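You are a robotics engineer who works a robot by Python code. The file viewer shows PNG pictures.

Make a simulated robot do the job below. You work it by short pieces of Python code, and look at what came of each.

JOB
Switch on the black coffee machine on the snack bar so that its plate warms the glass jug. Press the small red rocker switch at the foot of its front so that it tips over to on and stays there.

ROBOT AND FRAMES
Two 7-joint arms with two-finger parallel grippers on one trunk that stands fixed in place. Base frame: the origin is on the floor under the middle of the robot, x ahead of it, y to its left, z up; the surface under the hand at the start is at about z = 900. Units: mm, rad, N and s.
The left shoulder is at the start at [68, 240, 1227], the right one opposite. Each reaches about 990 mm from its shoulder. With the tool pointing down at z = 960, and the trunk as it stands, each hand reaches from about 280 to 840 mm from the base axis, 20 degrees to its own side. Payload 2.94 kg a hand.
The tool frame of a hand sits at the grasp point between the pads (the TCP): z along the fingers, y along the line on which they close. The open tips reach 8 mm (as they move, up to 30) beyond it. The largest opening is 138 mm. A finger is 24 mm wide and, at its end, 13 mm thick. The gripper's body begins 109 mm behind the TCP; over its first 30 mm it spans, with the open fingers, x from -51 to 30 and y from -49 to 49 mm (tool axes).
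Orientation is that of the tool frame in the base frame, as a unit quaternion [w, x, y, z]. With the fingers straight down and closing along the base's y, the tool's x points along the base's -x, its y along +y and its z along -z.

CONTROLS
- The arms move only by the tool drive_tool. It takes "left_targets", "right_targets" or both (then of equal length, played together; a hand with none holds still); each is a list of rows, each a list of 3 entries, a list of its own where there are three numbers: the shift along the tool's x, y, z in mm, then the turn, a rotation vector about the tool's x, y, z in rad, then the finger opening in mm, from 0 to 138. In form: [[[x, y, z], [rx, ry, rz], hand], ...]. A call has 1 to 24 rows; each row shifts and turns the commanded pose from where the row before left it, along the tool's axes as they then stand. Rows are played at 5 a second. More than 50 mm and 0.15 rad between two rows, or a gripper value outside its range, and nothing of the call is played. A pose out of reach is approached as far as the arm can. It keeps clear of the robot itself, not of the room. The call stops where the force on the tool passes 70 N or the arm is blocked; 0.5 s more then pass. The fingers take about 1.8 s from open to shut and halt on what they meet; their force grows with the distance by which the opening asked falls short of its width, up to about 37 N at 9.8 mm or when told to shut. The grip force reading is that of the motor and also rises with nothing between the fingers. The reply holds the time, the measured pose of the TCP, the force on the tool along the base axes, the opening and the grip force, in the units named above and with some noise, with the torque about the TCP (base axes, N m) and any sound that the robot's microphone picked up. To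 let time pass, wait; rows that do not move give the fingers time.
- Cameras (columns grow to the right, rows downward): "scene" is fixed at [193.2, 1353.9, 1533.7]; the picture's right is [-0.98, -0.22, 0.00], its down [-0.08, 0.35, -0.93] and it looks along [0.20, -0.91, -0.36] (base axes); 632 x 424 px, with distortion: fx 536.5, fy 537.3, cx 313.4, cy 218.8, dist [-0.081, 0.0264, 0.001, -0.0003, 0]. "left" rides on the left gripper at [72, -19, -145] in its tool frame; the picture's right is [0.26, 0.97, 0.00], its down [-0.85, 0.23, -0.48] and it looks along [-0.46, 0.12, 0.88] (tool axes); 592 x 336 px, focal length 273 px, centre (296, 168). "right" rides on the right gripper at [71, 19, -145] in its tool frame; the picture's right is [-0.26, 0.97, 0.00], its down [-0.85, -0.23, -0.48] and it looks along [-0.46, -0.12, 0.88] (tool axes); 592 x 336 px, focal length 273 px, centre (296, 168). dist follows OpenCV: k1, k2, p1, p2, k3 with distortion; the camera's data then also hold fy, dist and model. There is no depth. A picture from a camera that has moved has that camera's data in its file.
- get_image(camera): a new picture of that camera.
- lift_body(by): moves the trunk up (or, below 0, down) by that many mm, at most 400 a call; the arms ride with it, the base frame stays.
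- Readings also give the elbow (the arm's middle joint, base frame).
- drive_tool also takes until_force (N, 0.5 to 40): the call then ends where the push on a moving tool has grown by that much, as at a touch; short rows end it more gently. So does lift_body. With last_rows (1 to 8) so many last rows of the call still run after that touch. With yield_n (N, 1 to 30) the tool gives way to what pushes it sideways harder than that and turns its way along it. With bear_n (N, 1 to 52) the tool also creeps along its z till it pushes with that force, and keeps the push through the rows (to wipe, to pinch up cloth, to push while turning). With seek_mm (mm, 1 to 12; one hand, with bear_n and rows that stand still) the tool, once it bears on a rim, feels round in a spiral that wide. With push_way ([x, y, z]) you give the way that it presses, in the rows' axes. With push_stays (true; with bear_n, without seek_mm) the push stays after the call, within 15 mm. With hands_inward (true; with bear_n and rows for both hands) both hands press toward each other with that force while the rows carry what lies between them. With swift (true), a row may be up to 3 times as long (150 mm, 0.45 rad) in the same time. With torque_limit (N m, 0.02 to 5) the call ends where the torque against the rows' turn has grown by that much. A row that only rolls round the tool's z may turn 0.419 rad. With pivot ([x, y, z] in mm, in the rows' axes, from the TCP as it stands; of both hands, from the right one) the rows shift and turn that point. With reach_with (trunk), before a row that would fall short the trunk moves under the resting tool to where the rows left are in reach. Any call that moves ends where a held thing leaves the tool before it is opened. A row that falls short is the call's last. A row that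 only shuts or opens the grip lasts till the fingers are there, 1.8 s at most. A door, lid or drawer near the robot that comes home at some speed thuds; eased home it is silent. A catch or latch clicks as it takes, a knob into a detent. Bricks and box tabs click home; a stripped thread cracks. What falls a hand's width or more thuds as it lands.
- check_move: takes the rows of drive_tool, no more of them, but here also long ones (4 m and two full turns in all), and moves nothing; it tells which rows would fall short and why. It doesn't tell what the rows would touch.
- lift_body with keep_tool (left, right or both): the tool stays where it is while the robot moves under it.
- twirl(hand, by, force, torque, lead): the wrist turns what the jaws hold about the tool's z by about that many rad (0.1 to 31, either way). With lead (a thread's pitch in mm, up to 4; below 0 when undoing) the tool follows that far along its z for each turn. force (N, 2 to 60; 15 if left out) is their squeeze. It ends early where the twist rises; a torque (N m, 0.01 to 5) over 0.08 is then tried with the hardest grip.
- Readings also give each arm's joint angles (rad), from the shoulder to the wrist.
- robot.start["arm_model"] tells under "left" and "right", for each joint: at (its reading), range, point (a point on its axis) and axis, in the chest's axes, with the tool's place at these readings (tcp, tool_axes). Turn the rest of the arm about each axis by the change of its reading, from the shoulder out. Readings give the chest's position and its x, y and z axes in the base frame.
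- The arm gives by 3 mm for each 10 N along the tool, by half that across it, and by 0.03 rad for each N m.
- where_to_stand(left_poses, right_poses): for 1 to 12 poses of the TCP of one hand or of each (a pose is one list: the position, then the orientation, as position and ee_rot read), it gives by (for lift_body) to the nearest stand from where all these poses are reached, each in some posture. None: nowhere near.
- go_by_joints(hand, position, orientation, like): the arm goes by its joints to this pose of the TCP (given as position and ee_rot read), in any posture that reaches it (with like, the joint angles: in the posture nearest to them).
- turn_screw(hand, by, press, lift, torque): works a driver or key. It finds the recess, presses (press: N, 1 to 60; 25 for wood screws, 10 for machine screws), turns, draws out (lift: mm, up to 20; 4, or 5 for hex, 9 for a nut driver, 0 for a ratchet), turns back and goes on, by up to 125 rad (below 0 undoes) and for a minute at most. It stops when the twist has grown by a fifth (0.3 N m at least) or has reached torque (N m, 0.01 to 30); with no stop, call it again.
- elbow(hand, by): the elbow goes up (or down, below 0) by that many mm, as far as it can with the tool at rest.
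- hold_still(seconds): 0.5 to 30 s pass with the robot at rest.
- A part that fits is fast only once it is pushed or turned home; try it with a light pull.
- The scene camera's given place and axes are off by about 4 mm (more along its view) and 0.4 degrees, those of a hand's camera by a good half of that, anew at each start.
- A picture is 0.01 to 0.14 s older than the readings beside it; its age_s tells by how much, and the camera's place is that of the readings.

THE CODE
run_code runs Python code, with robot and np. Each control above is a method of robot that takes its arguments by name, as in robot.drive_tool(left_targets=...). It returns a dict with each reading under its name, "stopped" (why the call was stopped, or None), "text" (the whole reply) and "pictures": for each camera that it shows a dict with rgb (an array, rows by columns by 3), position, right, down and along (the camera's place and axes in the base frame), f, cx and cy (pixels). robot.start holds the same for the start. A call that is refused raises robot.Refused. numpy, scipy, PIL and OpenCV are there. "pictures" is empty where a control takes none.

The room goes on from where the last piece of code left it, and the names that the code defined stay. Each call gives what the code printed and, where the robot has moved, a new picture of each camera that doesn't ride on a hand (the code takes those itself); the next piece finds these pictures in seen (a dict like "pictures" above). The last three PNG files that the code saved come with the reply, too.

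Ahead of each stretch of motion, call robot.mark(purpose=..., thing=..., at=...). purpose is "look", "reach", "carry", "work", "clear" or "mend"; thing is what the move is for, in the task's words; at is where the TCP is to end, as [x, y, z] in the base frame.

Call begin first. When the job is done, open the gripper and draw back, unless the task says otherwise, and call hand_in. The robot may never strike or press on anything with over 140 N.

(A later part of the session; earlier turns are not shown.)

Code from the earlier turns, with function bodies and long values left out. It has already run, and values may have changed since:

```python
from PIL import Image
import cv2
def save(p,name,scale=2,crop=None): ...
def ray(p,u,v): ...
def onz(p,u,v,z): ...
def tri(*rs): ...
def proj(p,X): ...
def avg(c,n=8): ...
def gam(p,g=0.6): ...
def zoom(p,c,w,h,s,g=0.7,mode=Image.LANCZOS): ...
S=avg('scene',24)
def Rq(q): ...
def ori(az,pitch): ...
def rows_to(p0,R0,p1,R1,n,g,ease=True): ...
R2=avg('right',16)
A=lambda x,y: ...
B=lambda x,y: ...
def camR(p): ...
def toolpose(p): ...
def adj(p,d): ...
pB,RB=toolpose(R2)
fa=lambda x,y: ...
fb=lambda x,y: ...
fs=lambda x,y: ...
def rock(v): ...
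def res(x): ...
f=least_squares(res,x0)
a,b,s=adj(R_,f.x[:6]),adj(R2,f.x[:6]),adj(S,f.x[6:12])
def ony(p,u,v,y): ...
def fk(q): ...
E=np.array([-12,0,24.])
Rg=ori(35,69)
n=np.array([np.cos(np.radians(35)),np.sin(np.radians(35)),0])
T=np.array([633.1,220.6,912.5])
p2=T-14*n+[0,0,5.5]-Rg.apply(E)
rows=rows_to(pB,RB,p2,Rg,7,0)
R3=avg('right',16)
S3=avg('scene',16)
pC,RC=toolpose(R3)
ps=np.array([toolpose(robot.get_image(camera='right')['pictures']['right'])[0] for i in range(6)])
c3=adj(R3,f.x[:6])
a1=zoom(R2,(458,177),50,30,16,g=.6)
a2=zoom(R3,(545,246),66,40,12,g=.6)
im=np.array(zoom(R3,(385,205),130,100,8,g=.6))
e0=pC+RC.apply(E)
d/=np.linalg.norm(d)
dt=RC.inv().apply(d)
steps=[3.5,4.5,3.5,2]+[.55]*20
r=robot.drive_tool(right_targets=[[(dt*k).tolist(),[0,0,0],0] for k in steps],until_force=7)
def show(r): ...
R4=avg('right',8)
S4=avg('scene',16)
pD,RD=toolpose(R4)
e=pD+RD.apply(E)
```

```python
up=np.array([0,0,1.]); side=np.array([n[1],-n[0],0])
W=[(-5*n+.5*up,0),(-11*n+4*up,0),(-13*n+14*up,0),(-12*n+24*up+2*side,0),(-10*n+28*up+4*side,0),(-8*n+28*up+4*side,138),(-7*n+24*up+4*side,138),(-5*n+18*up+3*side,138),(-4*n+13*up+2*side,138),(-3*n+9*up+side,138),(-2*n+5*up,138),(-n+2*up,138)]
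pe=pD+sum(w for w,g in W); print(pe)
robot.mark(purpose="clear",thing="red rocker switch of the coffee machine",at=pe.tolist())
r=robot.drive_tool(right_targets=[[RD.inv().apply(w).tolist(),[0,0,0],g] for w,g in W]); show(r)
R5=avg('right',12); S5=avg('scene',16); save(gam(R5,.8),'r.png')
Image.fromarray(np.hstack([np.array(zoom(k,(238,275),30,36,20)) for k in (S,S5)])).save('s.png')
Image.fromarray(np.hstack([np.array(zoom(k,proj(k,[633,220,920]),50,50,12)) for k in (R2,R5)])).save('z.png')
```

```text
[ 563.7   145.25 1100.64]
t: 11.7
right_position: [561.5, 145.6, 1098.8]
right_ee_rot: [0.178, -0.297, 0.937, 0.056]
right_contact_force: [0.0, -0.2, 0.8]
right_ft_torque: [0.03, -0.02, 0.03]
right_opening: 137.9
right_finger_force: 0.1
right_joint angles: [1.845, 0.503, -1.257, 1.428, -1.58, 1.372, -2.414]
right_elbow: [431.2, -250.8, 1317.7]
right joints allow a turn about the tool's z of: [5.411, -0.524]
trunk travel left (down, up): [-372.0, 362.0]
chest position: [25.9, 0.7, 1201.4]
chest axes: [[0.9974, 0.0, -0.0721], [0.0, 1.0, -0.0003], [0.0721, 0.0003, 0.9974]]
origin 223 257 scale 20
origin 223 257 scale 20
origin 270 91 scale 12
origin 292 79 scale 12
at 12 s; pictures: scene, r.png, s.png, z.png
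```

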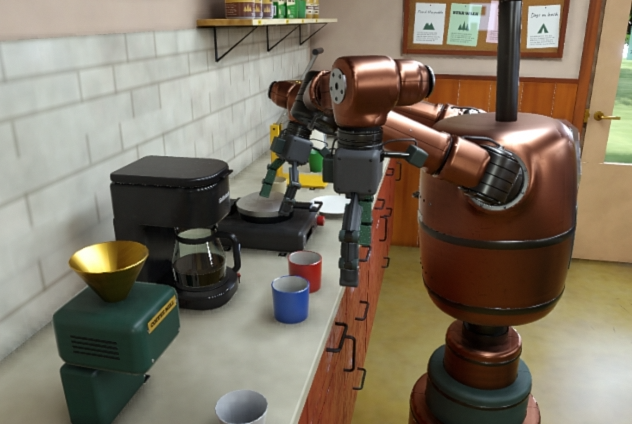

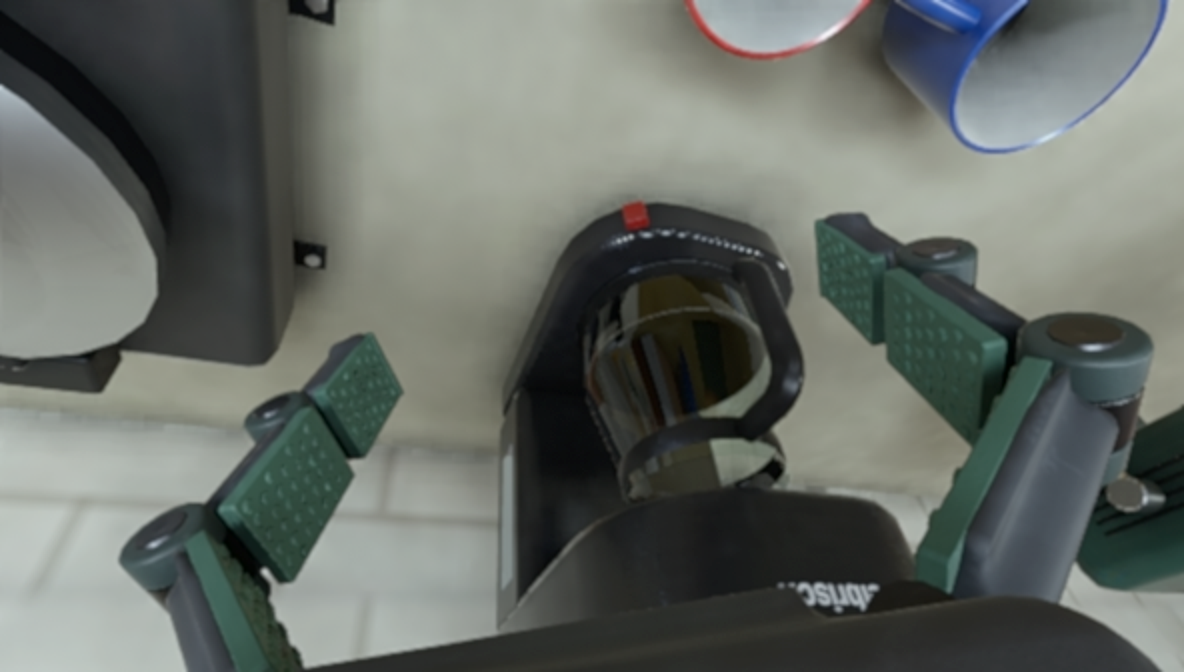

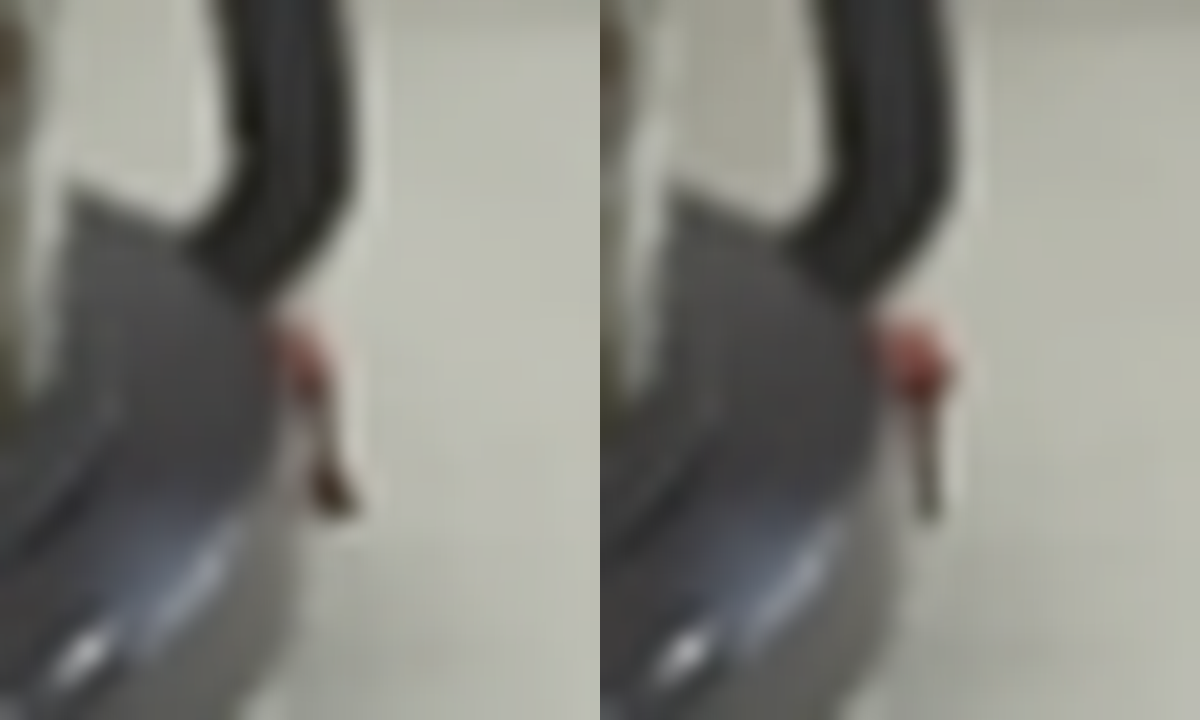

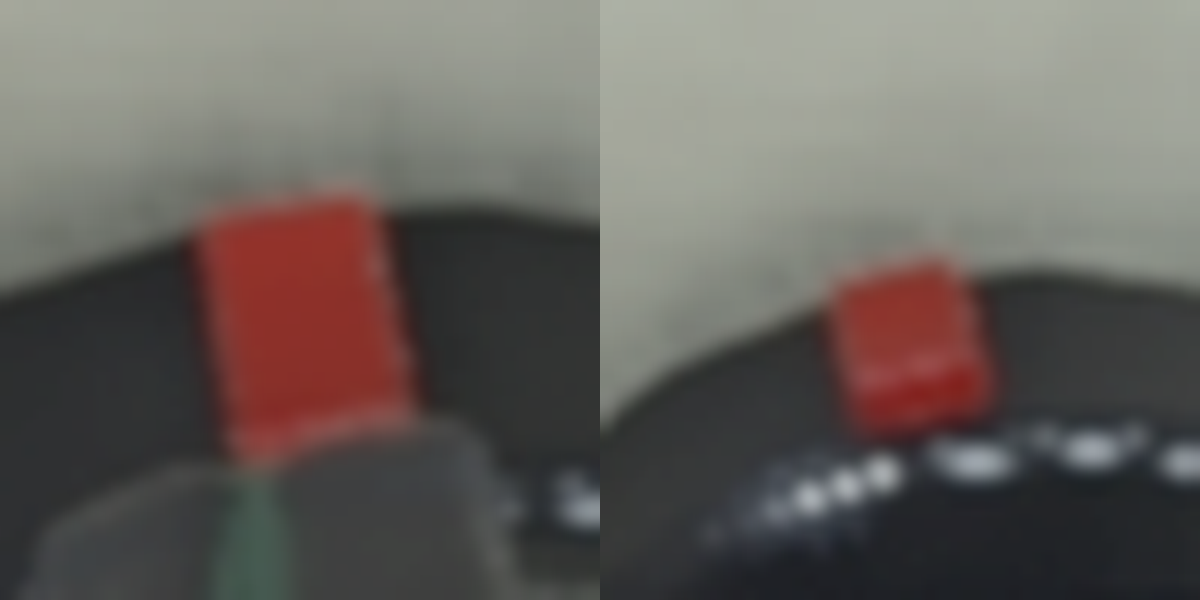

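```python
r=robot.hold_still(seconds=2); print([l for l in r['text'].split('\n') if 'heard' in l or 'right_contact' in l])
S6=avg('scene',16)
Image.fromarray(np.hstack([np.array(zoom(k,(238,275),24,30,18)) for k in (S,S5,S6)])).save('s.png')
Image.fromarray(np.hstack([np.array(zoom(k,(200,280),300,280,2)) for k in (S,S6)])).save('z.png')
```

```text
['right_contact_force: [0.1, 0.3, 0.3]']
origin 226 260 scale 18
origin 226 260 scale 18
origin 226 260 scale 18
origin 50 140 scale 2
origin 50 140 scale 2
at 14 s; pictures: scene, s.png, z.png
```

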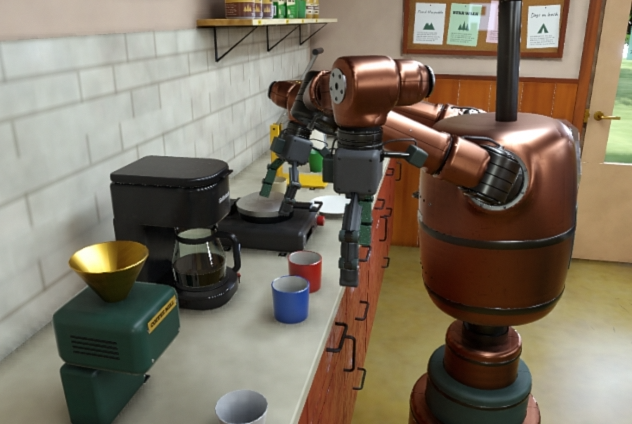

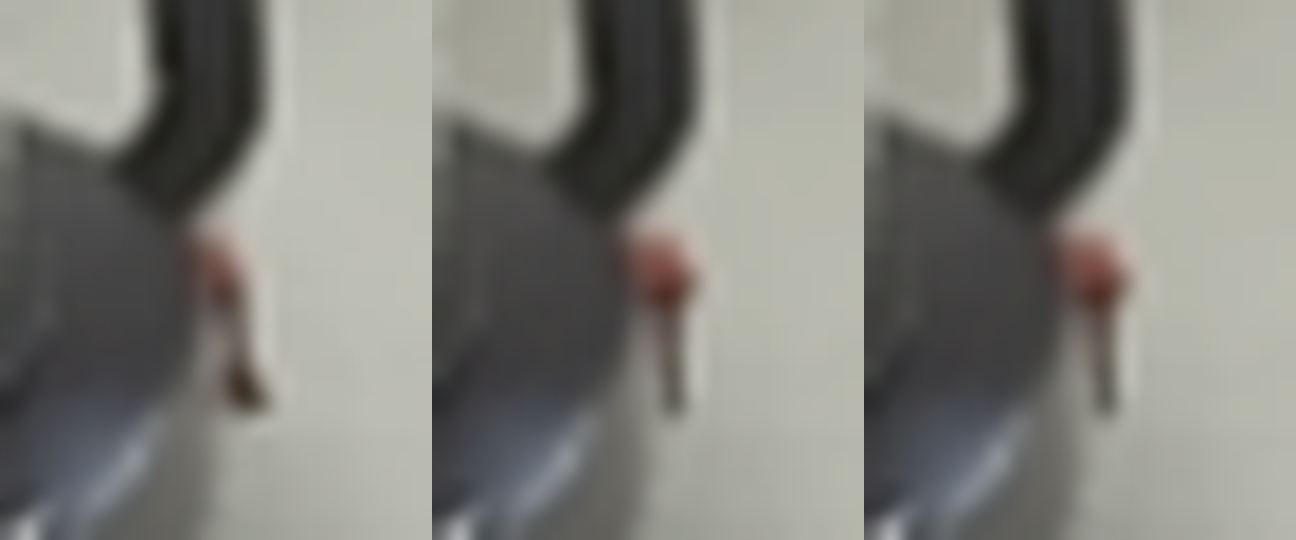

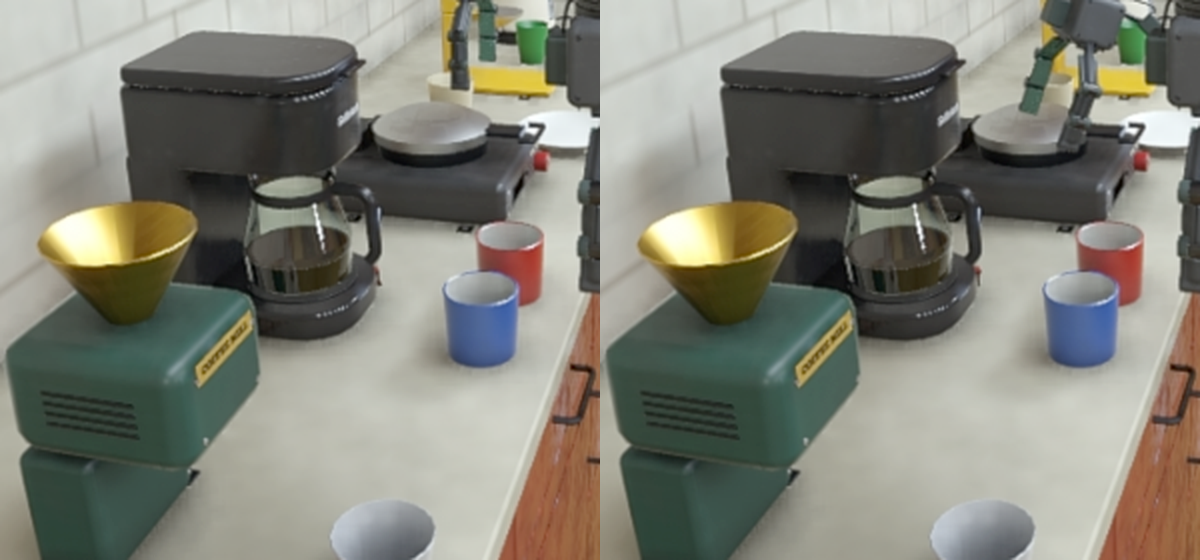

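Request:
hand_in()

```text
Handed in.
```

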